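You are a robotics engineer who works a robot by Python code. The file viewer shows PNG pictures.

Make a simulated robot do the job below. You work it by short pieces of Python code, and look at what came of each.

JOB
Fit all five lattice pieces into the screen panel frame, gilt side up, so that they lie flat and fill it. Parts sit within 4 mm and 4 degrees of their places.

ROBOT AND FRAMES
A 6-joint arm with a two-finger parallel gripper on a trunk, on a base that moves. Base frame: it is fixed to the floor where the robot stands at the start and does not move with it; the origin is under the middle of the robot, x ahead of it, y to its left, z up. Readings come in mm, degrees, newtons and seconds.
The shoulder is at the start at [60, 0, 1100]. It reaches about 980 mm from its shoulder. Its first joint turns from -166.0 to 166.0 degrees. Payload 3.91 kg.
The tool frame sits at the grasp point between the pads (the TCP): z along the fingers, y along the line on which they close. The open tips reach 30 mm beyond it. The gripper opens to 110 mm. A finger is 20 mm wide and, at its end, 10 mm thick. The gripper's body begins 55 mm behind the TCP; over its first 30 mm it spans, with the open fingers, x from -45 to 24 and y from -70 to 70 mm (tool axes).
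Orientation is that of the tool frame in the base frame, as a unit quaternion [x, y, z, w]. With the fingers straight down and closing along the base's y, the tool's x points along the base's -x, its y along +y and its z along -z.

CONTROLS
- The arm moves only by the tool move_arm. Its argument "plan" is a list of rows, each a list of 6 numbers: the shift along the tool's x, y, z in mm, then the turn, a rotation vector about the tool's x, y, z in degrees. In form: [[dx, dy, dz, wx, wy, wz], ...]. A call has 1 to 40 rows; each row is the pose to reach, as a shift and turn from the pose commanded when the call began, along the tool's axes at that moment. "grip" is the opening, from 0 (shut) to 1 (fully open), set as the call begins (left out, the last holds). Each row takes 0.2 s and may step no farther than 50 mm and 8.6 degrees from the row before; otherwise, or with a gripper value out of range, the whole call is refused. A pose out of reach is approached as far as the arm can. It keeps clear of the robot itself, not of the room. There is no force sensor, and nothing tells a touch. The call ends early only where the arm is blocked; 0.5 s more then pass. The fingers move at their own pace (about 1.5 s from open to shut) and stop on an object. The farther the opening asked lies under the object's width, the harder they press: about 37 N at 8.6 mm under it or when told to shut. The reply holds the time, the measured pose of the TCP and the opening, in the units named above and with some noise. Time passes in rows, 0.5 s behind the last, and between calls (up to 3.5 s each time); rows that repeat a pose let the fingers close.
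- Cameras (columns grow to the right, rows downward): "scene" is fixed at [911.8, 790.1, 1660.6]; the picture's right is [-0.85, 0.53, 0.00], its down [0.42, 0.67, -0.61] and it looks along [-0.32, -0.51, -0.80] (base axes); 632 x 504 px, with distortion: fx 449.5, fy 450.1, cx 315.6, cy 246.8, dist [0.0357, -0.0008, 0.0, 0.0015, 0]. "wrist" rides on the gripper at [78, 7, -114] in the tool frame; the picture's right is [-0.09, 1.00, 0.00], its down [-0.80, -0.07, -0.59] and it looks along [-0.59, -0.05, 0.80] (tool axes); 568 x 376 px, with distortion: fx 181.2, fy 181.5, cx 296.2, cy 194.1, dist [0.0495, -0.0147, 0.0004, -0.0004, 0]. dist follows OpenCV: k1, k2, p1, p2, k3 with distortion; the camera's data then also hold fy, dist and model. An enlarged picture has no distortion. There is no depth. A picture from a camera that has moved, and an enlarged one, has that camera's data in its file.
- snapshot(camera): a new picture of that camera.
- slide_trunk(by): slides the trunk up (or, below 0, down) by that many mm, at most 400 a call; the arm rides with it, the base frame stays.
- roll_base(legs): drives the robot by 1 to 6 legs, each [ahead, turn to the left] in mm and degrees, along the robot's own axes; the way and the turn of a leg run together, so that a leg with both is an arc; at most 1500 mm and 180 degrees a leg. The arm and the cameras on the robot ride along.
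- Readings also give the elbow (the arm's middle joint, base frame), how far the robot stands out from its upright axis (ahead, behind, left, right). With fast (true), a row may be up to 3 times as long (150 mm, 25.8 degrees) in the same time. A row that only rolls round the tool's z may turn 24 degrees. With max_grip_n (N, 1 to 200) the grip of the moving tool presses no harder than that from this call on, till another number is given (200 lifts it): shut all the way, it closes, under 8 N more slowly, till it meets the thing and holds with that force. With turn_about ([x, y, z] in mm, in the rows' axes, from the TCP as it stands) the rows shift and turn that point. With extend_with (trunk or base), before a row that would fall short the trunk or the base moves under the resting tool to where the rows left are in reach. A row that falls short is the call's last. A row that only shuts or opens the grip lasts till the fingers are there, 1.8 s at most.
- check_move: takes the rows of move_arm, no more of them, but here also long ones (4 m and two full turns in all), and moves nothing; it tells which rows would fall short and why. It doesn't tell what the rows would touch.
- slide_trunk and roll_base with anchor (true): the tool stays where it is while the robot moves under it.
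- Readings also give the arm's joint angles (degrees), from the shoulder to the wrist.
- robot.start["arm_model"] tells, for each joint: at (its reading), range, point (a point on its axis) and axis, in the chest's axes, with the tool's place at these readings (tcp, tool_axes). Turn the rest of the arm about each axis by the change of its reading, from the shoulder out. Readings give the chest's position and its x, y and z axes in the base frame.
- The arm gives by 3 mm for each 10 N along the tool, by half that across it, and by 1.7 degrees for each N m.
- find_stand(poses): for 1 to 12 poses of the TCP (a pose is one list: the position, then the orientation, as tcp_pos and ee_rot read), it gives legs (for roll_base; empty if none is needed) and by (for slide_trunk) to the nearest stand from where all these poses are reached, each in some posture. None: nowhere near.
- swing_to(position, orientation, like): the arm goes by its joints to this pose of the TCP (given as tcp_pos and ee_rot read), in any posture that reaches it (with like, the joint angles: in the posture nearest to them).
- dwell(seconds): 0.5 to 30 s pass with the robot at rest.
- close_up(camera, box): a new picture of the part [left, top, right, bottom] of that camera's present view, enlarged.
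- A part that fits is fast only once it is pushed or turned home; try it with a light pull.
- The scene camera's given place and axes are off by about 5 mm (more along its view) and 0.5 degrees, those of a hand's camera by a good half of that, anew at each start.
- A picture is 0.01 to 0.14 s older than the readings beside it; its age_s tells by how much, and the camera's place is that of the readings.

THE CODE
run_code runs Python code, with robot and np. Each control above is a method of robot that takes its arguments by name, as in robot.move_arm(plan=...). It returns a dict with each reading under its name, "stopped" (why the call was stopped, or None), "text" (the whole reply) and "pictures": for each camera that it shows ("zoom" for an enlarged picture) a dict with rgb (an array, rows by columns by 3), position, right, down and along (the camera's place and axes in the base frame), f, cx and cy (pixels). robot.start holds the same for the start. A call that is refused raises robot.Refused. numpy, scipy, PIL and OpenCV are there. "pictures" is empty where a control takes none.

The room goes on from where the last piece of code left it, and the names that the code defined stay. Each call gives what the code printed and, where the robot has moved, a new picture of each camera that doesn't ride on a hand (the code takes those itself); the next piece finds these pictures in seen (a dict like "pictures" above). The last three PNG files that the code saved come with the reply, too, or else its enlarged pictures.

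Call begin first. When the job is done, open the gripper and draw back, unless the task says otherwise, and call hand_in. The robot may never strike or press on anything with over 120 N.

Request:
begin()

```text
The code runs in /workdir/runs/start0.
t: 0.0
tcp_pos: [383.2, -194.8, 1040.7]
ee_rot: [0.0, 1.0, 0.0, 0.0]
opening: 110.0
joint angles: [31.0, 8.5, 0.0, 128.4, 0.0, 43.1, -31.0]
elbow: [142.8, -48.1, 1489.8]
trunk travel left (down, up): [-525.0, 85.0]
robot x, y, heading: [-0.7, -1.3, -0.1]
stands out: [442.0, 260.0, 263.0, 264.0]
chest position: [-0.2, 0.3, 1099.7]
chest axes: [[1.0, 0.0, -0.0001], [0.0, 1.0, 0.0], [0.0001, 0.0, 1.0]]
at 0 s; pictures: scene
```

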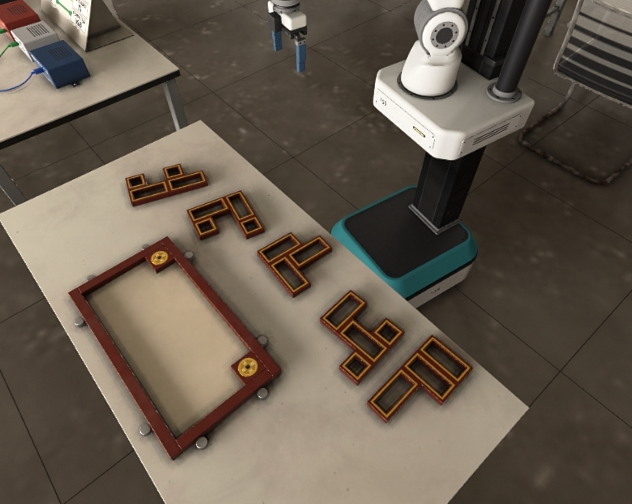

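```python
print(robot.start.keys())
print(robot.start['arm_model'])
print(robot.start['text'])
from PIL import Image
import cv2, os
def save(pic, name, scale=1):
    im = Image.fromarray(np.asarray(pic['rgb']).astype(np.uint8))
    if scale!=1: im = im.resize((int(im.width*scale), int(im.height*scale)), Image.LANCZOS)
    im.save(name)
sc = robot.start['pictures']['scene']
print({k:v for k,v in sc.items() if k!='rgb'})
r = robot.close_up(camera='scene', box=[50,220,300,470])
z1 = r['pictures']['zoom']; print({k:v for k,v in z1.items() if k!='rgb'}, z1['rgb'].shape)
save(z1,'z1.png')
r = robot.close_up(camera='scene', box=[110,140,350,310])
z2 = r['pictures']['zoom']; save(z2,'z2.png')
r = robot.close_up(camera='scene', box=[300,270,490,440])
z3 = r['pictures']['zoom']; save(z3,'z3.png')
```

```text
dict_keys(['stopped', 'text', 't', 'tcp_pos', 'ee_rot', 'opening', 'joint angles', 'elbow', 'trunk travel left (down, up)', 'robot x, y, heading', 'stands out', 'chest position', 'chest axes', 'pictures', 'arm_model'])
{'at': [31.05, 8.47, 0.0, 128.39, -0.01, 43.13, -31.05], 'range': [[-164.0, 164.0], [-84.0, 118.0], [0.0, 0.0], [2.0, 147.0], [-164.0, 164.0], [-115.0, 115.0], [-172.0, 172.0]], 'point': [[59.9, 0.0, -159.8], [59.9, 0.0, 0.2], [75.1, -9.1, 118.8], [142.4, -49.7, 390.2], [235.4, -105.6, 329.7], [382.8, -194.4, 146.1], [382.8, -194.4, 76.1]], 'axis': [[0.0001, 0.0, -1.0], [0.5157, 0.8567, 0.0], [0.0, 0.0, 0.0], [0.5157, 0.8567, 0.0], [0.5859, -0.3527, -0.7296], [0.5157, 0.8568, 0.0], [0.0001, -0.0001, -1.0]], 'slides': [False, False, False, False, False, False, False], 'tcp': [382.8, -194.4, -58.9], 'tool_axes': [[-1.0, -0.0001, -0.0001], [-0.0001, 1.0, -0.0001], [0.0001, -0.0001, -1.0]]}
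t: 0.0
tcp_pos: [383.2, -194.8, 1040.7]
ee_rot: [0.0, 1.0, 0.0, 0.0]
opening: 110.0
joint angles: [31.0, 8.5, 0.0, 128.4, 0.0, 43.1, -31.0]
elbow: [142.8, -48.1, 1489.8]
trunk travel left (down, up): [-525.0, 85.0]
robot x, y, heading: [-0.7, -1.3, -0.1]
stands out: [442.0, 260.0, 263.0, 264.0]
chest position: [-0.2, 0.3, 1099.7]
chest axes: [[1.0, 0.0, -0.0001], [0.0, 1.0, 0.0], [0.0001, 0.0, 1.0]]
{'position': array([ 911.8,  790.1, 1660.6]), 'right': array([-0.8455,  0.534 ,  0.    ]), 'down': array([ 0.4249,  0.6728, -0.6057]), 'along': array([-0.3234, -0.5121, -0.7957]), 'f': 449.5, 'cx': 315.6, 'cy': 246.8, 'fy': 450.1, 'dist': array([ 0.0357, -0.0008,  0.    ,  0.0015,  0.    ]), 'model': 'radial', 'age_s': 0.08}
{'position': array([ 911.8,  790.1, 1660.6]), 'right': array([-0.8455,  0.534 ,  0.    ]), 'down': array([ 0.4249,  0.6728, -0.6057]), 'along': array([-0.3234, -0.5121, -0.7957]), 'f': 914.8, 'cx': 599.4, 'cy': 54.4, 'age_s': 0.08} (504, 632, 3)
at 0 s; pictures: z1.png, z2.png, z3.png
```

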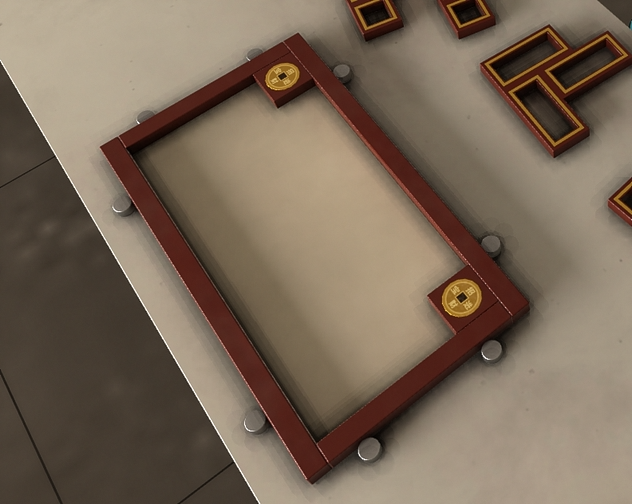

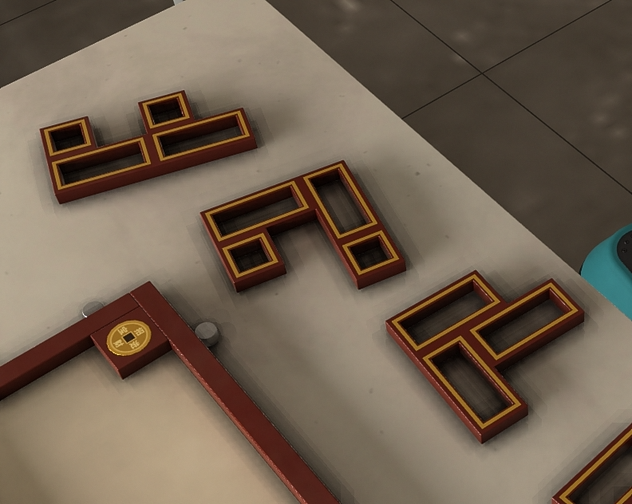

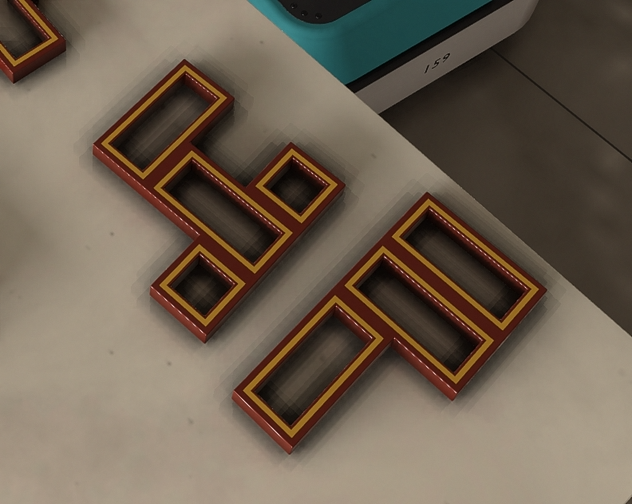

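```python
r = robot.snapshot(camera='wrist')
print(r['text'])
w0 = r['pictures']['wrist']; print({k:v for k,v in w0.items() if k!='rgb'})
save(w0,'w0.png',2)
save(sc,'s0.png',2)
```

```text
taken
{'position': array([ 304.8, -186.3, 1153.5]), 'right': array([ 0.0882,  0.9961, -0.0018]), 'down': array([ 0.8016, -0.0699,  0.5938]), 'along': array([ 0.5914, -0.0538, -0.8046]), 'f': 181.2, 'cx': 296.2, 'cy': 194.1, 'fy': 181.5, 'dist': array([ 0.0495, -0.0147,  0.0004, -0.0004,  0.    ]), 'model': 'radial', 'age_s': 0.09}
at 0 s; pictures: w0.png, s0.png
```

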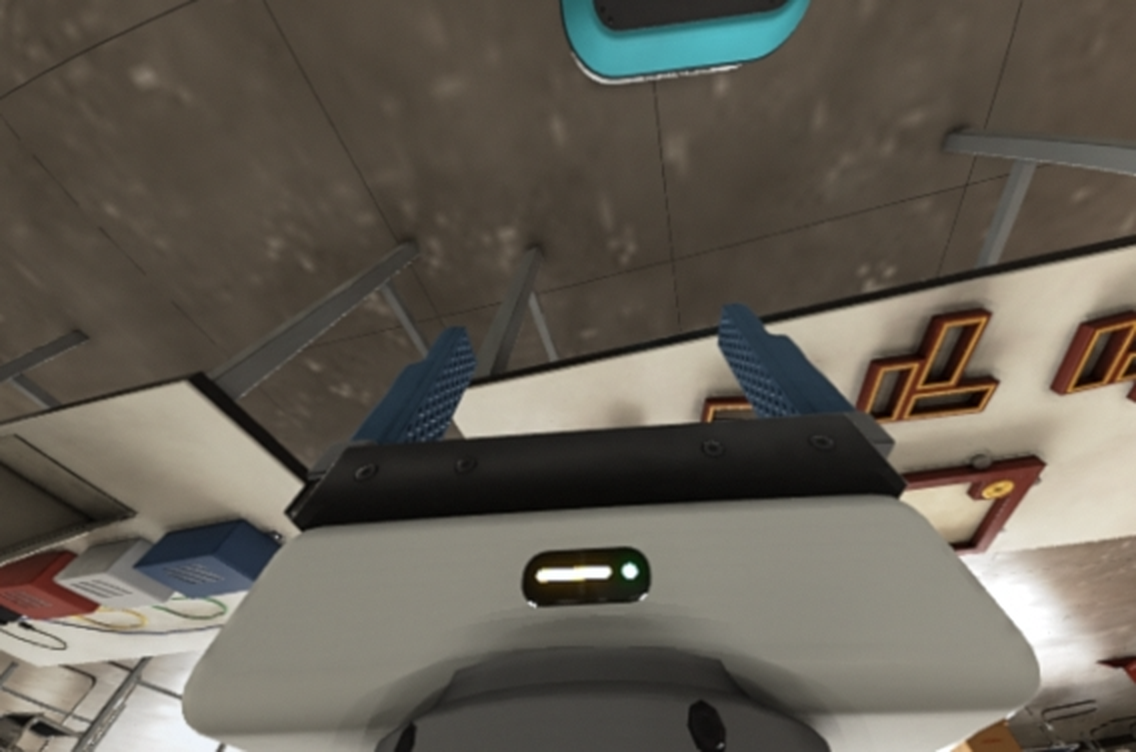

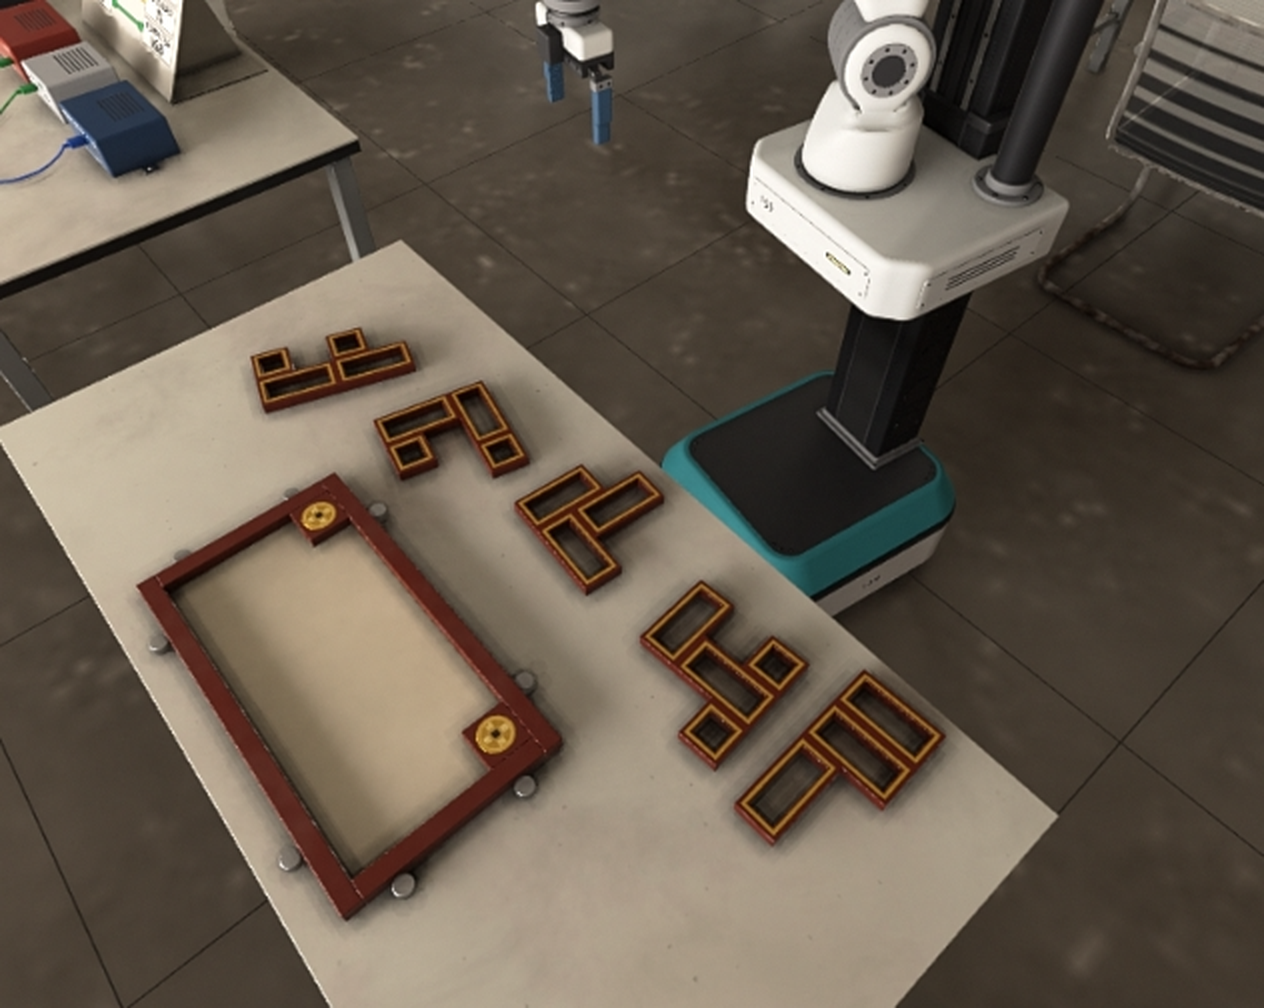

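```python
from scipy.spatial.transform import Rotation as Rot
def camK(p):
    K=np.array([[p['f'],0,p['cx']],[0,p.get('fy',p['f']),p['cy']],[0,0,1.]])
    d=np.array(p.get('dist',np.zeros(5)),float)
    R=np.array([p['right'],p['down'],p['along']],float)
    U,_,Vt=np.linalg.svd(R); R=U@Vt
    return K,d,R,np.array(p['position'],float)
def ray(p,uv):
    K,d,R,c=camK(p)
    n=cv2.undistortPoints(np.array(uv,float).reshape(-1,1,2),K,d).reshape(-1,2)
    v=np.c_[n,np.ones(len(n))]@R
    return c,v/np.linalg.norm(v,axis=1)[:,None]
def proj(p,X):
    K,d,R,c=camK(p)
    X=np.array(X,float).reshape(-1,3)
    Y=(X-c)@R.T
    x=Y[:,0]/Y[:,2]; y=Y[:,1]/Y[:,2]; r2=x*x+y*y
    rad=1+d[0]*r2+d[1]*r2*r2+d[4]*r2**3
    xd=x*rad+2*d[2]*x*y+d[3]*(r2+2*x*x); yd=y*rad+d[2]*(r2+2*y*y)+2*d[3]*x*y
    return np.c_[K[0,0]*xd+K[0,2],K[1,1]*yd+K[1,2]]
def onz(p,uv,z):
    c,v=ray(p,uv); t=(z-c[2])/v[:,2]; return c+v*t[:,None]
def tri(obs):
    A=np.zeros((3,3));b=np.zeros(3)
    for p,uv in obs:
        c,v=ray(p,uv); v=v[0]; M=np.eye(3)-np.outer(v,v); A+=M; b+=M@c
    X=np.linalg.solve(A,b)
    return X,[np.round(proj(p,X)[0]-uv,1) for p,uv in obs]
print(tri([(sc,np.array([495,734])/2-.25),(w0,np.array([997,489])/2-.25)]))
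print(tri([(sc,np.array([643,473])/2-.25),(w0,np.array([931,316])/2-.25)]))
print(tri([(sc,np.array([662,496])/2-.25),(w0,np.array([990,311])/2-.25)]))
print(tri([(sc,np.array([401,241])/2-.25),(w0,np.array([430,390])/2-.25)]))
def rectify(p,z,x0,x1,y0,y1,res=1.0):
    # picture: up = +x, left = +y
    xs=np.arange(x1,x0,-res); ys=np.arange(y1,y0,-res)
    Xg,Yg=np.meshgrid(xs,ys,indexing='ij')
    P=np.stack([Xg.ravel(),Yg.ravel(),np.full(Xg.size,z)],1)
    uv=proj(p,P).astype(np.float32)
    K,d,R,c=camK(p)
    Y=(P-c)@R.T
    bad=(Y[:,2]<=0)|(np.hypot(Y[:,0],Y[:,1])>2.2*Y[:,2]); uv[bad]=-100
    return cv2.remap(np.asarray(p['rgb']).astype(np.uint8),uv[:,0].reshape(Xg.shape),uv[:,1].reshape(Xg.shape),cv2.INTER_CUBIC)
```

```text
(array([835.7286028 , 403.96178279, 770.00117581]), [array([-0.3, -0. ]), array([ 0.2, -0.1])])
(array([520.17622813, 185.76428247, 759.05301915]), [array([-2.4,  0. ]), array([ 2.6, -2.2])])
(array([519.46441233, 236.72442719, 766.60829179]), [array([-0.6,  0. ]), array([ 0.8, -0.6])])
(array([ 582.7170361 , -434.69744635,  747.90533358]), [array([-0.8, -0.7]), array([ 0.8, -0.9])])
at 0 s; pictures: none, as the robot has not moved
```

```python
im=rectify(sc,768,420,1150,-420,850,1.0)
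Image.fromarray(im).save('rect.png')
print(im.shape)
```

```text
(730, 1270, 3)
at 0 s; pictures: rect.png
```

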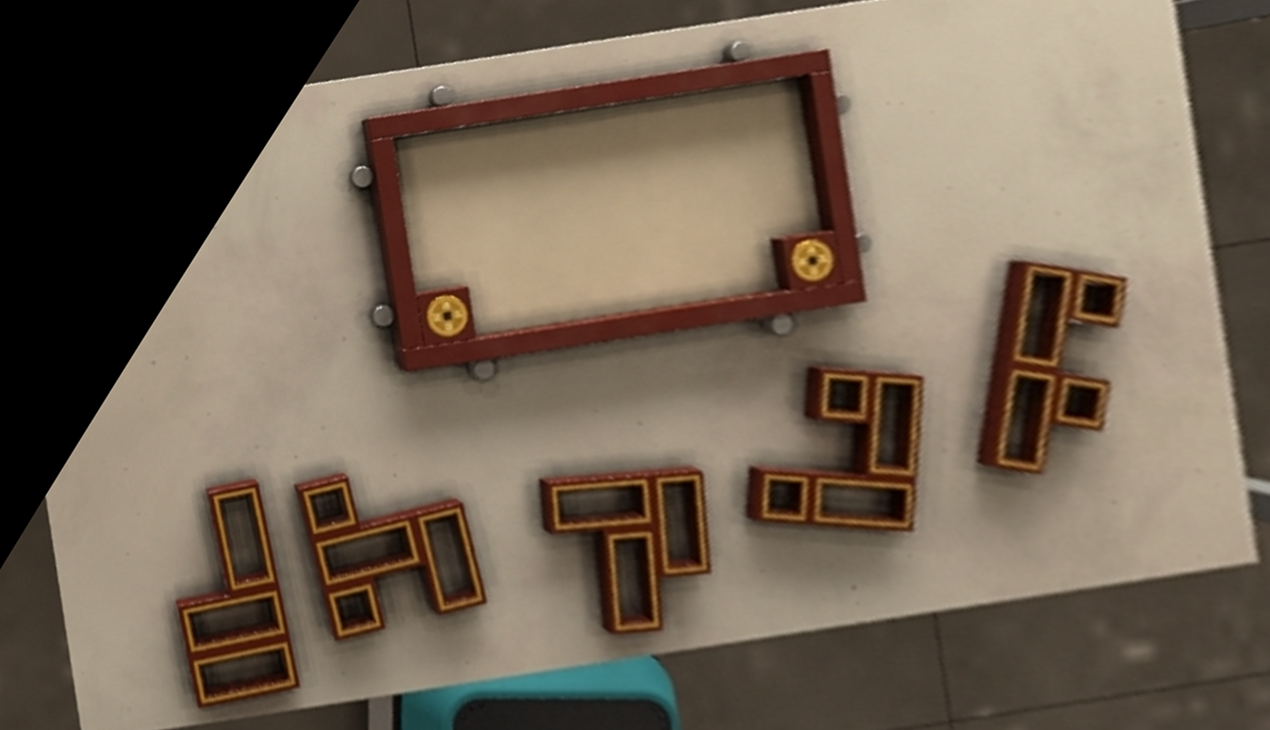

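```python
shapes={'E':['.X','.X','XX','XX'],'D':['X..','XXX','X.X'],'C':['XXX','.XX','.X.'],'B':['.XX','..X','XXX'],'A':['XX','X.','XX','X.']}
def cells(s): return [(r,c) for r,row in enumerate(s) for c,ch in enumerate(row) if ch=='X']
def rotk(cs,k):
    for _ in range(k): cs=[(-c,r) for r,c in cs]   # ccw as seen in the picture
    mr=min(r for r,c in cs); mc=min(c for r,c in cs)
    return [(r-mr,c-mc) for r,c in cs]
free={(r,c) for r in range(4) for c in range(8)}-{(3,0),(3,7)}
sols=[]
def solve(free,left,cur):
    if not left: sols.append(dict(cur)); return
    t=min(free)
    for n in left:
        for k in range(4):
            cs=rotk(cells(shapes[n]),k); a=min(cs)
            pl=[(r-a[0]+t[0],c-a[1]+t[1]) for r,c in cs]
            if all(p in free for p in pl):
                cur[n]=(k,pl); solve(free-set(pl),[m for m in left if m!=n],cur); del cur[n]
solve(free,list(shapes),{})
for s in sols:
    g=[['#']*8 for _ in range(4)]
    for n,(k,pl) in s.items():
        for r,c in pl: g[r][c]=n
    print('\n'.join(''.join(x) for x in g),{n:v[0]*90 for n,v in s.items()})
```

```text
DEEEEBBB
DDDEEBCB
DADACCCB
#AAAACC# {'D': 0, 'E': 90, 'B': 90, 'C': 270, 'A': 90}
at 0 s; pictures: none, as the robot has not moved
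```

```python
def zoom(cam,cx,cy,w):
    W,H=(632,504) if cam=='scene' else (568,376)
    h=w*H/W
    l=min(max(cx-w/2,0),W-w); t=min(max(cy-h/2,0),H-h)
    r=robot.close_up(camera=cam,box=[int(round(l)),int(round(t)),int(round(l+w)),int(round(t+h))])
    return r['pictures']['zoom']
Z0={}
for n,(cx,cy,w) in dict(A=(166,185,106),B=(226,214,106),C=(294,264,106),D=(362,337,126),E=(420,378,126),F1=(160,262,106),F2=(95,295,106),F3=(175,430,106),F4=(250,370,106),FA=(176,348,300)).items():
    Z0[n]=zoom('scene',cx,cy,w)
    print(n,Z0[n]['f'],Z0[n]['rgb'].shape)
def mosaic(ims,ncol):
    ims=[np.asarray(i).astype(np.uint8) for i in ims]
    h=max(i.shape[0] for i in ims); w=max(i.shape[1] for i in ims)
    nr=-(-len(ims)//ncol); M=np.zeros((nr*h,ncol*w,3),np.uint8)
    for k,i in enumerate(ims): M[(k//ncol)*h:(k//ncol)*h+i.shape[0],(k%ncol)*w:(k%ncol)*w+i.shape[1]]=i
    return M
Image.fromarray(mosaic([Z0[k]['rgb'] for k in 'ABCD'],2)).save('m1.png')
Image.fromarray(mosaic([Z0[k]['rgb'] for k in ['F2','F1','F3','F4']],2)).save('m2.png')
save(Z0['E'],'m3.png')
```

```text
A 2701.2 (504, 632, 3)
B 2686.7 (504, 632, 3)
C 2680.6 (504, 632, 3)
D 2260.5 (504, 632, 3)
E 2270.7 (504, 632, 3)
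F1 2707.4 (504, 632, 3)
F2 2716.2 (504, 632, 3)
F3 2701.2 (504, 632, 3)
F4 2686.7 (504, 632, 3)
FA 953.0 (504, 632, 3)
at 0 s; pictures: m1.png, m2.png, m3.png
```

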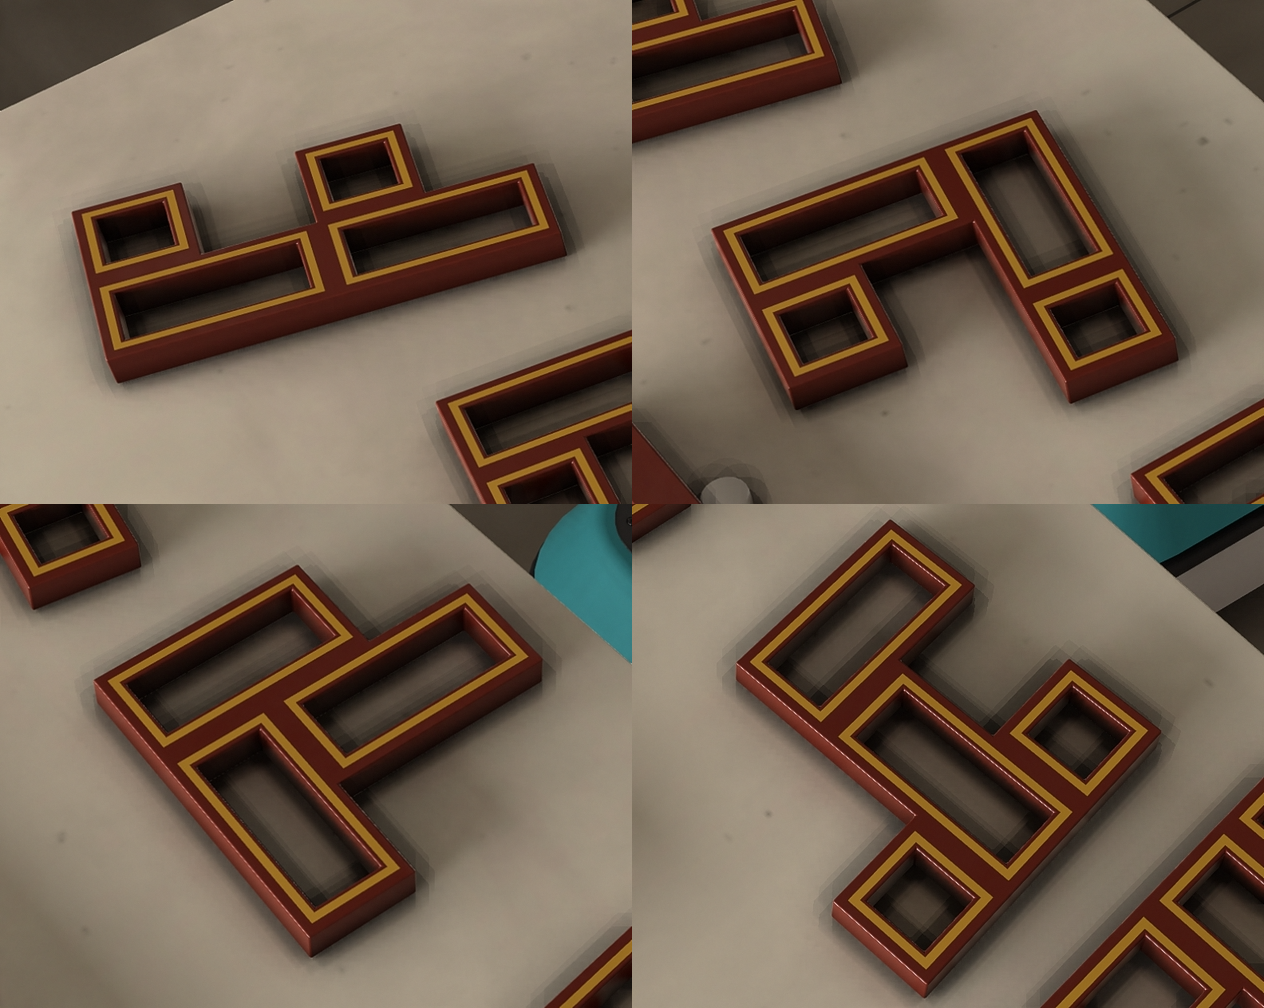

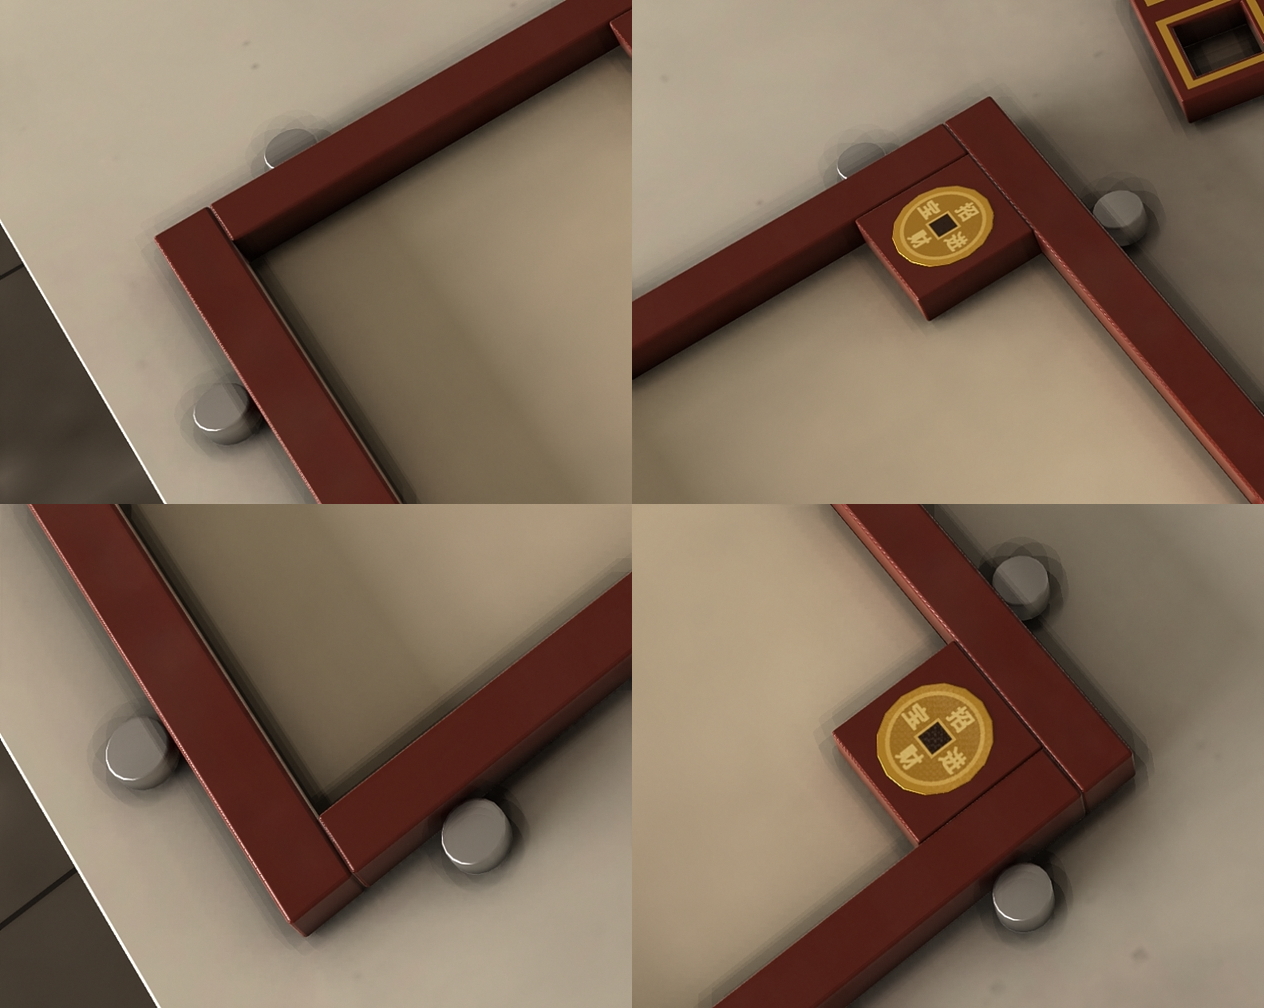

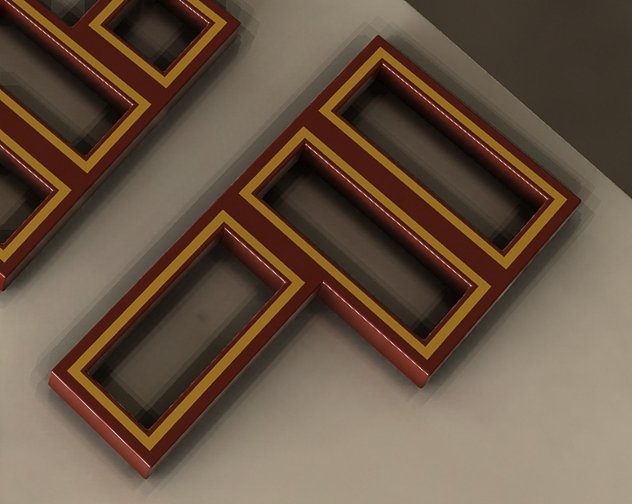

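```python
print('feet',onz(w0,np.array([[950,140],[1136,160],[535,250],[410,248]])/2,30).round())
print('table corners', onz(sc,np.array([[401,241],[1057,816],[0,428],[330,1007]])/2,750).round())
for i in range(5):
    r=robot.dwell(seconds=0.5); print(r['tcp_pos'],r['ee_rot'],r['opening'],r['robot x, y, heading'],r['joint angles'])
def Rdown(yaw):
    return Rot.from_euler('z',yaw,degrees=True)*Rot.from_quat([0,1,0,0])
def P(x,y,z,yaw): return [x,y,z]+list(Rdown(yaw).as_quat())
poses=[P(1038,88,790,8),P(1008,295,790,8),P(948,340,790,8),P(1038,88,880,8),P(1008,295,880,8),P(520,610,790,10),P(780,-180,790,-10),P(620,220,790,0),P(1000,400,900,0)]
r=robot.find_stand(poses=poses); print(r)
```

```text
feet [[ 443.  695.   30.]
 [ 526. 1196.   30.]
 [ 605. -387.   30.]
 [ 570. -754.   30.]]
table corners [[ 583. -426.  750.]
 [ 400.  767.  750.]
 [1192. -336.  750.]
 [1068.  541.  750.]]
[383.2, -194.8, 1040.7] [0.0, 1.0, 0.0, 0.0] 110.0 [-0.7, -1.3, -0.1] [31.1, 8.5, 0.0, 128.4, 0.0, 43.1, -31.1]
[383.2, -194.8, 1040.7] [0.0, 1.0, 0.0, 0.0] 110.0 [-0.7, -1.3, -0.1] [31.0, 8.5, 0.0, 128.4, 0.0, 43.1, -31.0]
[383.2, -194.8, 1040.7] [0.0, 1.0, 0.0, 0.0] 110.0 [-0.7, -1.3, -0.1] [31.0, 8.5, 0.0, 128.4, 0.0, 43.1, -31.1]
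[383.2, -194.8, 1040.7] [0.0, 1.0, 0.0, 0.0] 110.0 [-0.7, -1.3, -0.1] [31.0, 8.5, 0.0, 128.4, 0.0, 43.1, -31.0]
[383.2, -194.8, 1040.7] [0.0, 1.0, 0.0, 0.0] 110.0 [-0.7, -1.3, -0.1] [31.0, 8.5, 0.0, 128.4, 0.0, 43.1, -31.0]
{'stopped': None, 'text': 'legs: [[375.0, 0.0], [0.0, 15.0]]\nby: 0.0', 'legs': [[375.0, 0.0], [0.0, 15.0]], 'by': 0.0, 'pictures': {}}
at 3 s; pictures: scene
```

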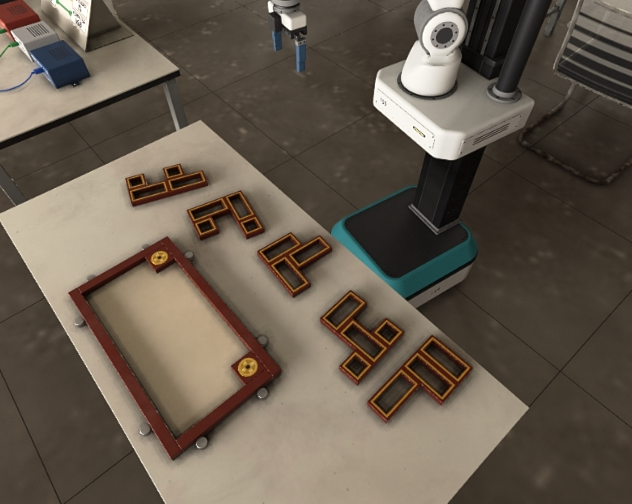

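```python
zc=zoom('scene',440,110,200); save(zc,'z1.png')
for z in (900,920,940): print(z,onz(sc,np.array([[752,150],[772,135],[885,275],[925,290],[1068,200]])/2,z).round())
for z in (820,850): print(z,onz(sc,np.array([[748,205],[870,315],[915,318]])/2,z).round())
for z in (200,280): print(z,onz(sc,np.array([[665,465],[810,600],[955,500],[825,375]])/2,z).round())
```

```text
900 [[ 109. -145.  900.]
 [  60. -161.  900.]
 [ 135.  176.  900.]
 [ 112.  225.  900.]
 [-184.  191.  900.]]
920 [[ 130. -121.  920.]
 [  82. -136.  920.]
 [ 156.  192.  920.]
 [ 133.  240.  920.]
 [-155.  207.  920.]]
940 [[ 151.  -96.  940.]
 [ 105. -111.  940.]
 [ 176.  208.  940.]
 [ 154.  255.  940.]
 [-126.  223.  940.]]
820 [[ 119. -128.  820.]
 [ 128.  164.  820.]
 [  80.  201.  820.]]
850 [[147. -95. 850.]
 [156. 186. 850.]
 [110. 222. 850.]]
200 [[ 218. -176.  200.]
 [ 169.  239.  200.]
 [-226.  213.  200.]
 [-232. -201.  200.]]
280 [[ 256. -123.  280.]
 [ 210.  270.  280.]
 [-163.  244.  280.]
 [-169. -146.  280.]]
at 3 s; pictures: z1.png
```

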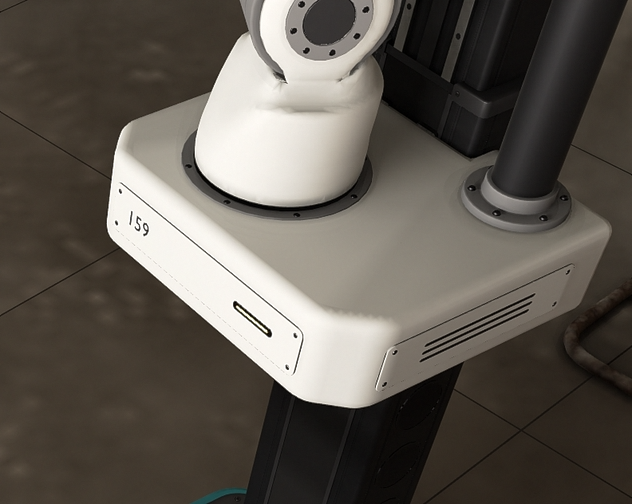

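```python
r=robot.roll_base(legs=[[0,31],[327,0],[0,-22.5]]); print(r['text'])
```

```text
t: 8.4
tcp_pos: [688.2, 46.9, 1042.1]
ee_rot: [-0.081, 0.997, -0.001, -0.001]
opening: 110.0
joint angles: [30.9, 8.4, 0.0, 128.4, -0.2, 43.2, -30.8]
elbow: [424.6, 150.9, 1490.1]
trunk travel left (down, up): [-525.0, 85.0]
robot x, y, heading: [282.3, 178.0, 9.1]
stands out: [443.0, 260.0, 263.0, 264.0]
chest position: [279.3, 178.1, 1099.7]
chest axes: [[0.987, 0.1607, -0.0004], [-0.1607, 0.987, 0.0001], [0.0004, 0.0, 1.0]]
at 8 s; pictures: scene
```

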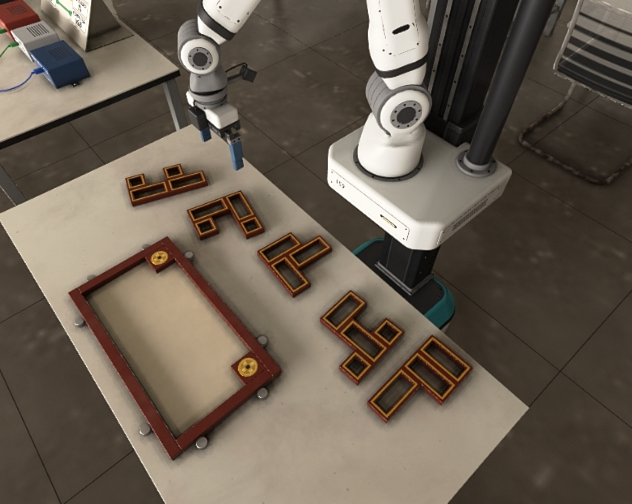

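```python
S={'r':r}
def cur():
    r=S['r']; return np.array(r['tcp_pos'],float),Rot.from_quat(r['ee_rot'])
def yawof(R):
    M=R.as_matrix(); return np.degrees(np.arctan2(-M[1,0],-M[0,0]))
def rows_to(p1,R1,step=40,rstep=7,p0=None,R0=None,ease=True):
    if p0 is None: p0,R0=cur()
    d=R0.inv().apply(np.array(p1,float)-p0); w=np.degrees((R0.inv()*R1).as_rotvec())
    n=max(1,int(np.ceil(max(np.linalg.norm(d)/step,np.linalg.norm(w)/rstep))))
    if ease and n>=2:
        ss=np.r_[0.4,np.ones(n-1),0.45,0.15]; s=np.cumsum(ss)/ss.sum()
    else: s=np.arange(1,n+1)/n
    return [[float(x) for x in np.r_[d*t,w*t]] for t in s]
def report(r):
    p,R=cur(); zt=R.as_matrix()[:,2]
    print('t',r['t'],'p',p,'yaw %.2f'%yawof(R),'tilt',np.degrees(zt[:2]).round(2),'open',r['opening'],'J',r['joint angles'],'chz',r['chest position'][2],'STOP' if r['stopped'] else '',r['stopped'] or '')
def goto(p1,R1,step=40,rstep=7,quiet=False,**kw):
    rows=rows_to(p1,R1,step,rstep)
    if len(rows)>40:
        p0,R0=cur(); mid=R0*Rot.from_rotvec((R0.inv()*R1).as_rotvec()/2)
        r=goto((p0+np.array(p1))/2,mid,step,rstep,True,**kw)
        if r['stopped']: return r
        return goto(p1,R1,step,rstep,quiet,**kw)
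    r=robot.move_arm(plan=rows,**kw); S['r']=r
    if not quiet or r['stopped']: report(r)
    return r
def snap(cam='wrist'):
    return robot.snapshot(camera=cam)['pictures'][cam]
print(r['ee_rot'],r['tcp_pos'])
r=goto([680,220,900],Rdown(9)); print(r['text']); print(r['pictures'].keys())
w=snap(); save(w,'w.png',2)
```

```text
[-0.081, 0.997, -0.001, -0.001] [688.2, 46.9, 1042.1]
t 10.3 p [680.5 222.9 898.4] yaw 9.29 tilt [-0.1  -0.24] open 110.0 J [3.4, 24.8, 0.0, 138.6, -0.6, 16.8, -2.9] chz 1099.6  
t: 10.3
tcp_pos: [680.5, 222.9, 898.4]
ee_rot: [-0.081, 0.997, -0.002, -0.001]
opening: 110.0
joint angles: [3.4, 24.8, 0.0, 138.6, -0.6, 16.8, -2.9]
elbow: [537.9, 205.2, 1446.9]
joints allow a turn about the tool's z of: [170.0, -170.0]
trunk travel left (down, up): [-525.0, 85.0]
robot x, y, heading: [282.2, 178.1, 9.1]
stands out: [450.0, 260.0, 263.0, 263.0]
chest position: [279.0, 178.2, 1099.6]
chest axes: [[0.9871, 0.1602, -0.0002], [-0.1602, 0.9871, 0.0], [0.0002, 0.0, 1.0]]
dict_keys([])
at 10 s; pictures: scene, w.png
```

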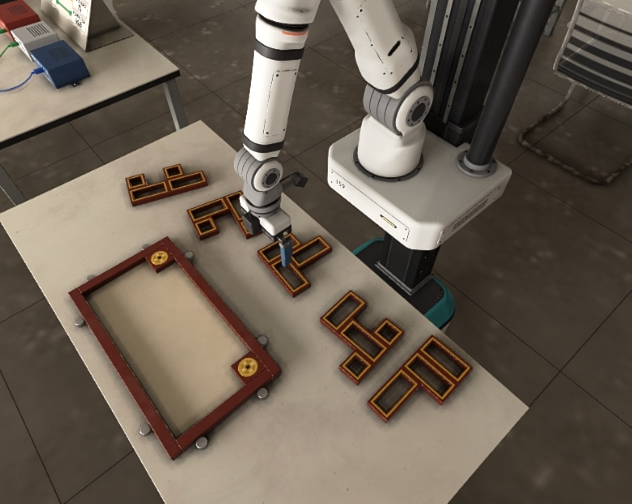

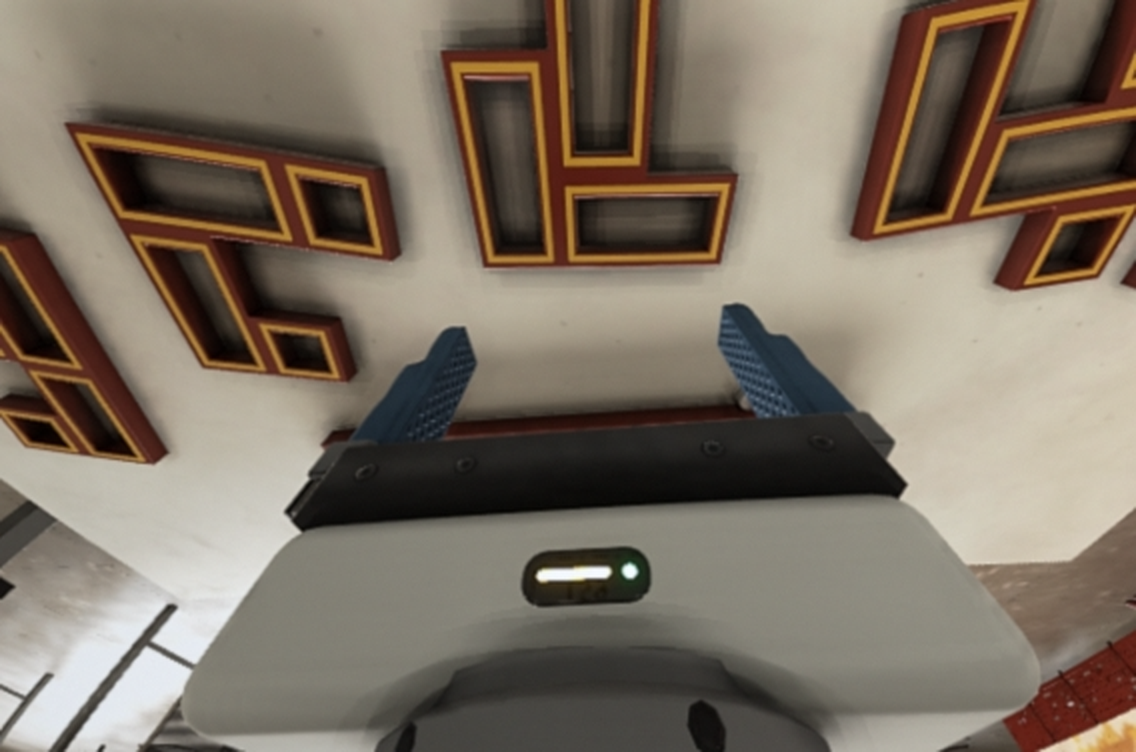

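```python
zw=zoom('wrist',295,75,230); print({k:v for k,v in zw.items() if k!='rgb'})
a=rectify(Z0['C'],768,500,700,120,330,0.33)
b=rectify(zw,768,500,700,120,330,0.33)
Image.fromarray(mosaic([a,b],2)).save('m1.png'); save(zw,'zw.png',2)
```

```text
{'position': array([ 602.8,  217.3, 1010.7]), 'right': array([-0.0732,  0.9973, -0.0031]), 'down': array([0.8021, 0.0607, 0.5941]), 'along': array([ 0.5927,  0.041 , -0.8043]), 'f': 456.0, 'cx': 286.6, 'cy': 475.7, 'age_s': 0.098}
at 10 s; pictures: m1.png, zw.png
```

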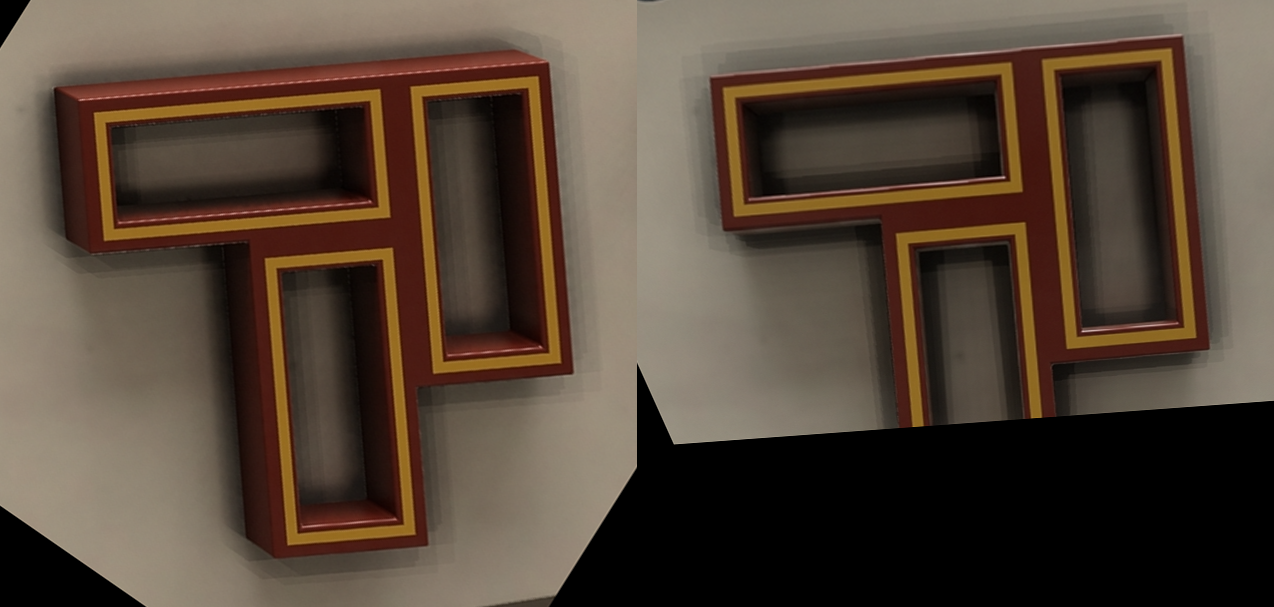

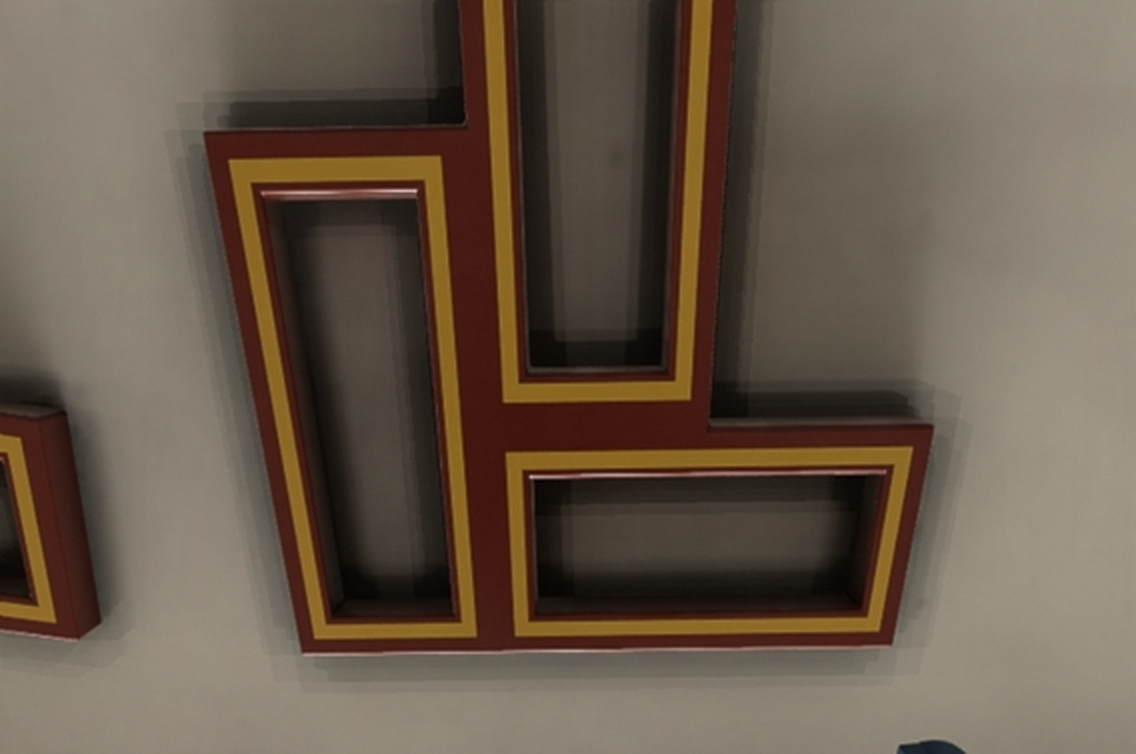

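```python
from scipy.optimize import least_squares
from scipy.ndimage import map_coordinates, gaussian_filter
wins={'E':[(0,1,2,2),(2,0,3,2),(3,0,4,2)],'D':[(0,0,1,1),(1,0,2,2),(2,0,3,1),(1,2,3,3)],
      'C':[(0,0,1,2),(0,2,2,3),(1,1,3,2)],'B':[(0,1,1,2),(0,2,2,3),(2,1,3,3),(2,0,3,1)],
      'A':[(0,0,2,1),(0,1,1,2),(2,0,4,1),(2,1,3,2)]}
G=dict(p=52.0,c=7.0)
def bandpts(n,sp=5.0):
    # rows: gridX, gridY (cells), inward normal nx, ny
    out=[]
    for r0,c0,r1,c1 in wins[n]:
        m=13/52.
        for t in np.arange(c0+m,c1-m+1e-6,sp/52.):
            out+= [(-r0,-t,-1,0),(-r1,-t,1,0)]
        for t in np.arange(r0+m,r1-m+1e-6,sp/52.):
            out+= [(-t,-c0,0,-1),(-t,-c1,0,1)]
    return np.array(out,float)
BP={n:bandpts(n) for n in wins}
def loc(b,p=None,c=None):
    p=p or G['p']; c=c or G['c']
    return np.c_[b[:,:2]*p+b[:,2:4]*c,np.zeros(len(b))]
def T4(x,y,z,yaw): return (Rot.from_euler('z',yaw,degrees=True),np.array([x,y,z],float))
def gold(pic):
    if '_g' not in pic:
        im=np.asarray(pic['rgb']).astype(float); pic['_g']=gaussian_filter(im[...,1]-im[...,2],0.6)
    return pic['_g']
def samp(img,uv): return map_coordinates(img,[uv[...,1],uv[...,0]],order=1,cval=np.nan)
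def projf(pic,X):
    K,d,R,c=camK(pic); X=np.asarray(X,float).reshape(-1,3)
    uv=proj(pic,X); Y=(X-c)@R.T
    uv[(Y[:,2]<=1)|(np.hypot(Y[:,0],Y[:,1])>2.0*Y[:,2])]=-1000
    return uv
def coarse(pic,n,T,rng=10,st=2,yr=(0,)):
    R,t=T; g=gold(pic); best=(-1,T); L=loc(BP[n]); c0=L.mean(0)
    for dy_ in yr:
        R2=R*Rot.from_euler('z',dy_,degrees=True); W=R2.apply(L-c0)+R.apply(c0)+t
        ds=np.array([[a,b,0] for a in np.arange(-rng,rng+.1,st) for b in np.arange(-rng,rng+.1,st)])
        v=samp(g,projf(pic,(W[None]+ds[:,None]).reshape(-1,3))).reshape(len(ds),-1)
        s=np.nan_to_num(np.clip(v-25,0,None)).sum(1); k=s.argmax()
        if s[k]>best[0]: best=(s[k],(R2,R.apply(c0)+t-R2.apply(c0)+ds[k]))
    return best[1]
def measure(pic,n,T,half=5.5):
    R,t=T; b=BP[n]; L=loc(b); s=np.arange(-half,half+.01,0.1)
    N=np.c_[b[:,2:4],np.zeros(len(b))]
    X=R.apply((L[:,None]+s[None,:,None]*N[:,None]).reshape(-1,3))+t
    uv=projf(pic,X).reshape(len(b),len(s),2); v=samp(gold(pic),uv)
    idx=[];obs=[];wd=[]
    for i in range(len(b)):
        y=v[i]
        if np.isnan(y).any(): continue
        k=y.argmax(); pk=np.median(y[y>0.85*y[k]]) if y[k]>0 else 0
        if pk<42: continue
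        th=(pk+8)/2; l=k; r=k
        while l>0 and y[l]>th: l-=1
        while r<len(s)-1 and y[r]>th: r+=1
        if y[l]>th or y[r]>th: continue
        a=l+(th-y[l])/(y[l+1]-y[l]); e=r-(th-y[r])/(y[r-1]-y[r])
        w_=(e-a)*0.1
        if not 3.0<w_<5.2: continue
        m=(a+e)/2; idx.append(i); wd.append(w_)
        obs.append([np.interp(m,np.arange(len(s)),uv[i,:,0]),np.interp(m,np.arange(len(s)),uv[i,:,1])])
    if not idx: return None
    K,d,_,_=camK(pic)
    nrm=cv2.undistortPoints(np.array(obs).reshape(-1,1,2),K,d).reshape(-1,2)
    return dict(n=n,b=b[idx],v=np.c_[nrm,np.ones(len(nrm))],uv=np.array(obs),w=np.array(wd))
def resid(m,Rc,cc,T,p=None,c=None):
    R,t=T; M=R.as_matrix(); v=m['v']@Rc@M; o=(cc-t)@M
    X=o+v*(-o[2]/v[:,2])[:,None]
    return ((X-loc(m['b'],p,c))[:,:2]*m['b'][:,2:4]).sum(1)
def fit_flat(pics,n,T,freez=False,it=2,verbose=True):
    for _ in range(it):
        ms=[(measure(p,n,T),camK(p)) for p in pics]; ms=[(m,k) for m,k in ms if m]
        x0=np.r_[T[1],T[0].as_euler('zyx',degrees=True)[0]]
        def mk(x): return T4(x[0],x[1],x[2] if freez else x0[2],x[3])
        f=lambda x: np.r_[np.concatenate([resid(m,k[2],k[3],mk(x)) for m,k in ms]),1e-3*(x[2]-x0[2])]
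        o=least_squares(f,x0,loss='soft_l1',f_scale=0.2); T=mk(o.x)
    if verbose: print(n,T[1].round(2),'yaw %.2f'%o.x[3],'n',len(o.fun),'rms %.2f'%np.sqrt(np.mean(o.fun**2)),'w %.2f'%np.median(np.concatenate([m['w'] for m,k in ms])))
    return T
init={'E':((0,2),(258,482),11.5),'D':((0,0),(300,486),14),'C':((0,3),(703,474),4.7),'B':((0,3),(924,376),-3.6),'A':((0,2),(1127,277),-8)}
TS={}
for n,((r_,c_),(u,v),yw) in init.items():
    R=Rot.from_euler('z',yw,degrees=True); t=np.array([1150-v,850-u,768.])-R.apply([-r_*52,-c_*52,0])
    T=coarse(Z0[n],n,(R,t),8,1,yr=np.arange(-3,3.1,1))
    TS[n]=fit_flat([Z0[n]],n,T)
T=coarse(zw,'C',TS['C'],14,1); fit_flat([zw],'C',T,True)
```

```text
E [645.48 694.38 768.  ] yaw 11.72 n 133 rms 0.74 w 3.70
D [660.76 552.71 768.  ] yaw 14.02 n 137 rms 0.68 w 3.72
C [667.49 303.67 768.  ] yaw 4.46 n 133 rms 0.57 w 3.71
B [784.75  82.93 768.  ] yaw -4.12 n 137 rms 0.57 w 3.74
A [ 889.05 -173.74  768.  ] yaw -9.31 n 137 rms 0.50 w 3.86
C [674.37 305.95 773.42] yaw 4.98 n 117 rms 0.21 w 3.74
at 10 s; pictures: none, as the robot has not moved
```

```python
V=[]
def look(tag=''):
    r=robot.dwell(seconds=0.5); S['r']=r
    pics=[zoom('wrist',150,100,300),zoom('wrist',430,100,276),zoom('wrist',296,120,170)]
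    v=dict(tag=tag,r=r,pics=pics); V.append(v); return v
look('c0')
for ps in [(740,230,880,9),(680,240,870,94),(620,470,870,14),(590,600,870,-78),(600,600,890,50)]:
    r=goto(ps[:3],Rdown(ps[3]))
    if r['stopped']: break
    look(str(ps))
Image.fromarray(mosaic([p['rgb'] for v in V[1:] for p in v['pics']],3)).resize((1278,1410)).save('m1.png')
```

```text
t 12.2 p [739.  227.5 878.8] yaw 8.72 tilt [0.1  0.24] open 110.0 J [3.7, 31.7, 0.0, 128.5, 0.8, 19.7, -3.9] chz 1099.6  
t 16.0 p [680.7 239.3 871.5] yaw 93.73 tilt [ 0.25 -0.23] open 110.0 J [0.4, 29.4, 0.0, 138.1, -1.3, 12.3, -83.7] chz 1099.6  
t 19.6 p [618.7 470.5 869.8] yaw 14.25 tilt [-0.1  -0.13] open 110.0 J [-36.1, 32.9, 0.0, 129.1, -0.5, 18.2, 31.6] chz 1099.6  
t 23.7 p [591.  601.  870.7] yaw -77.91 tilt [0.27 0.52] open 110.0 J [-49.2, 38.7, 0.0, 114.2, 0.3, 26.6, 136.1] chz 1099.6  
t 28.8 p [600.1 599.  890. ] yaw 49.80 tilt [-0.31 -0.14] open 110.0 J [-48.3, 36.9, 0.0, 113.0, 0.3, 30.4, 7.5] chz 1099.6
at 29 s; pictures: scene, m1.png
```

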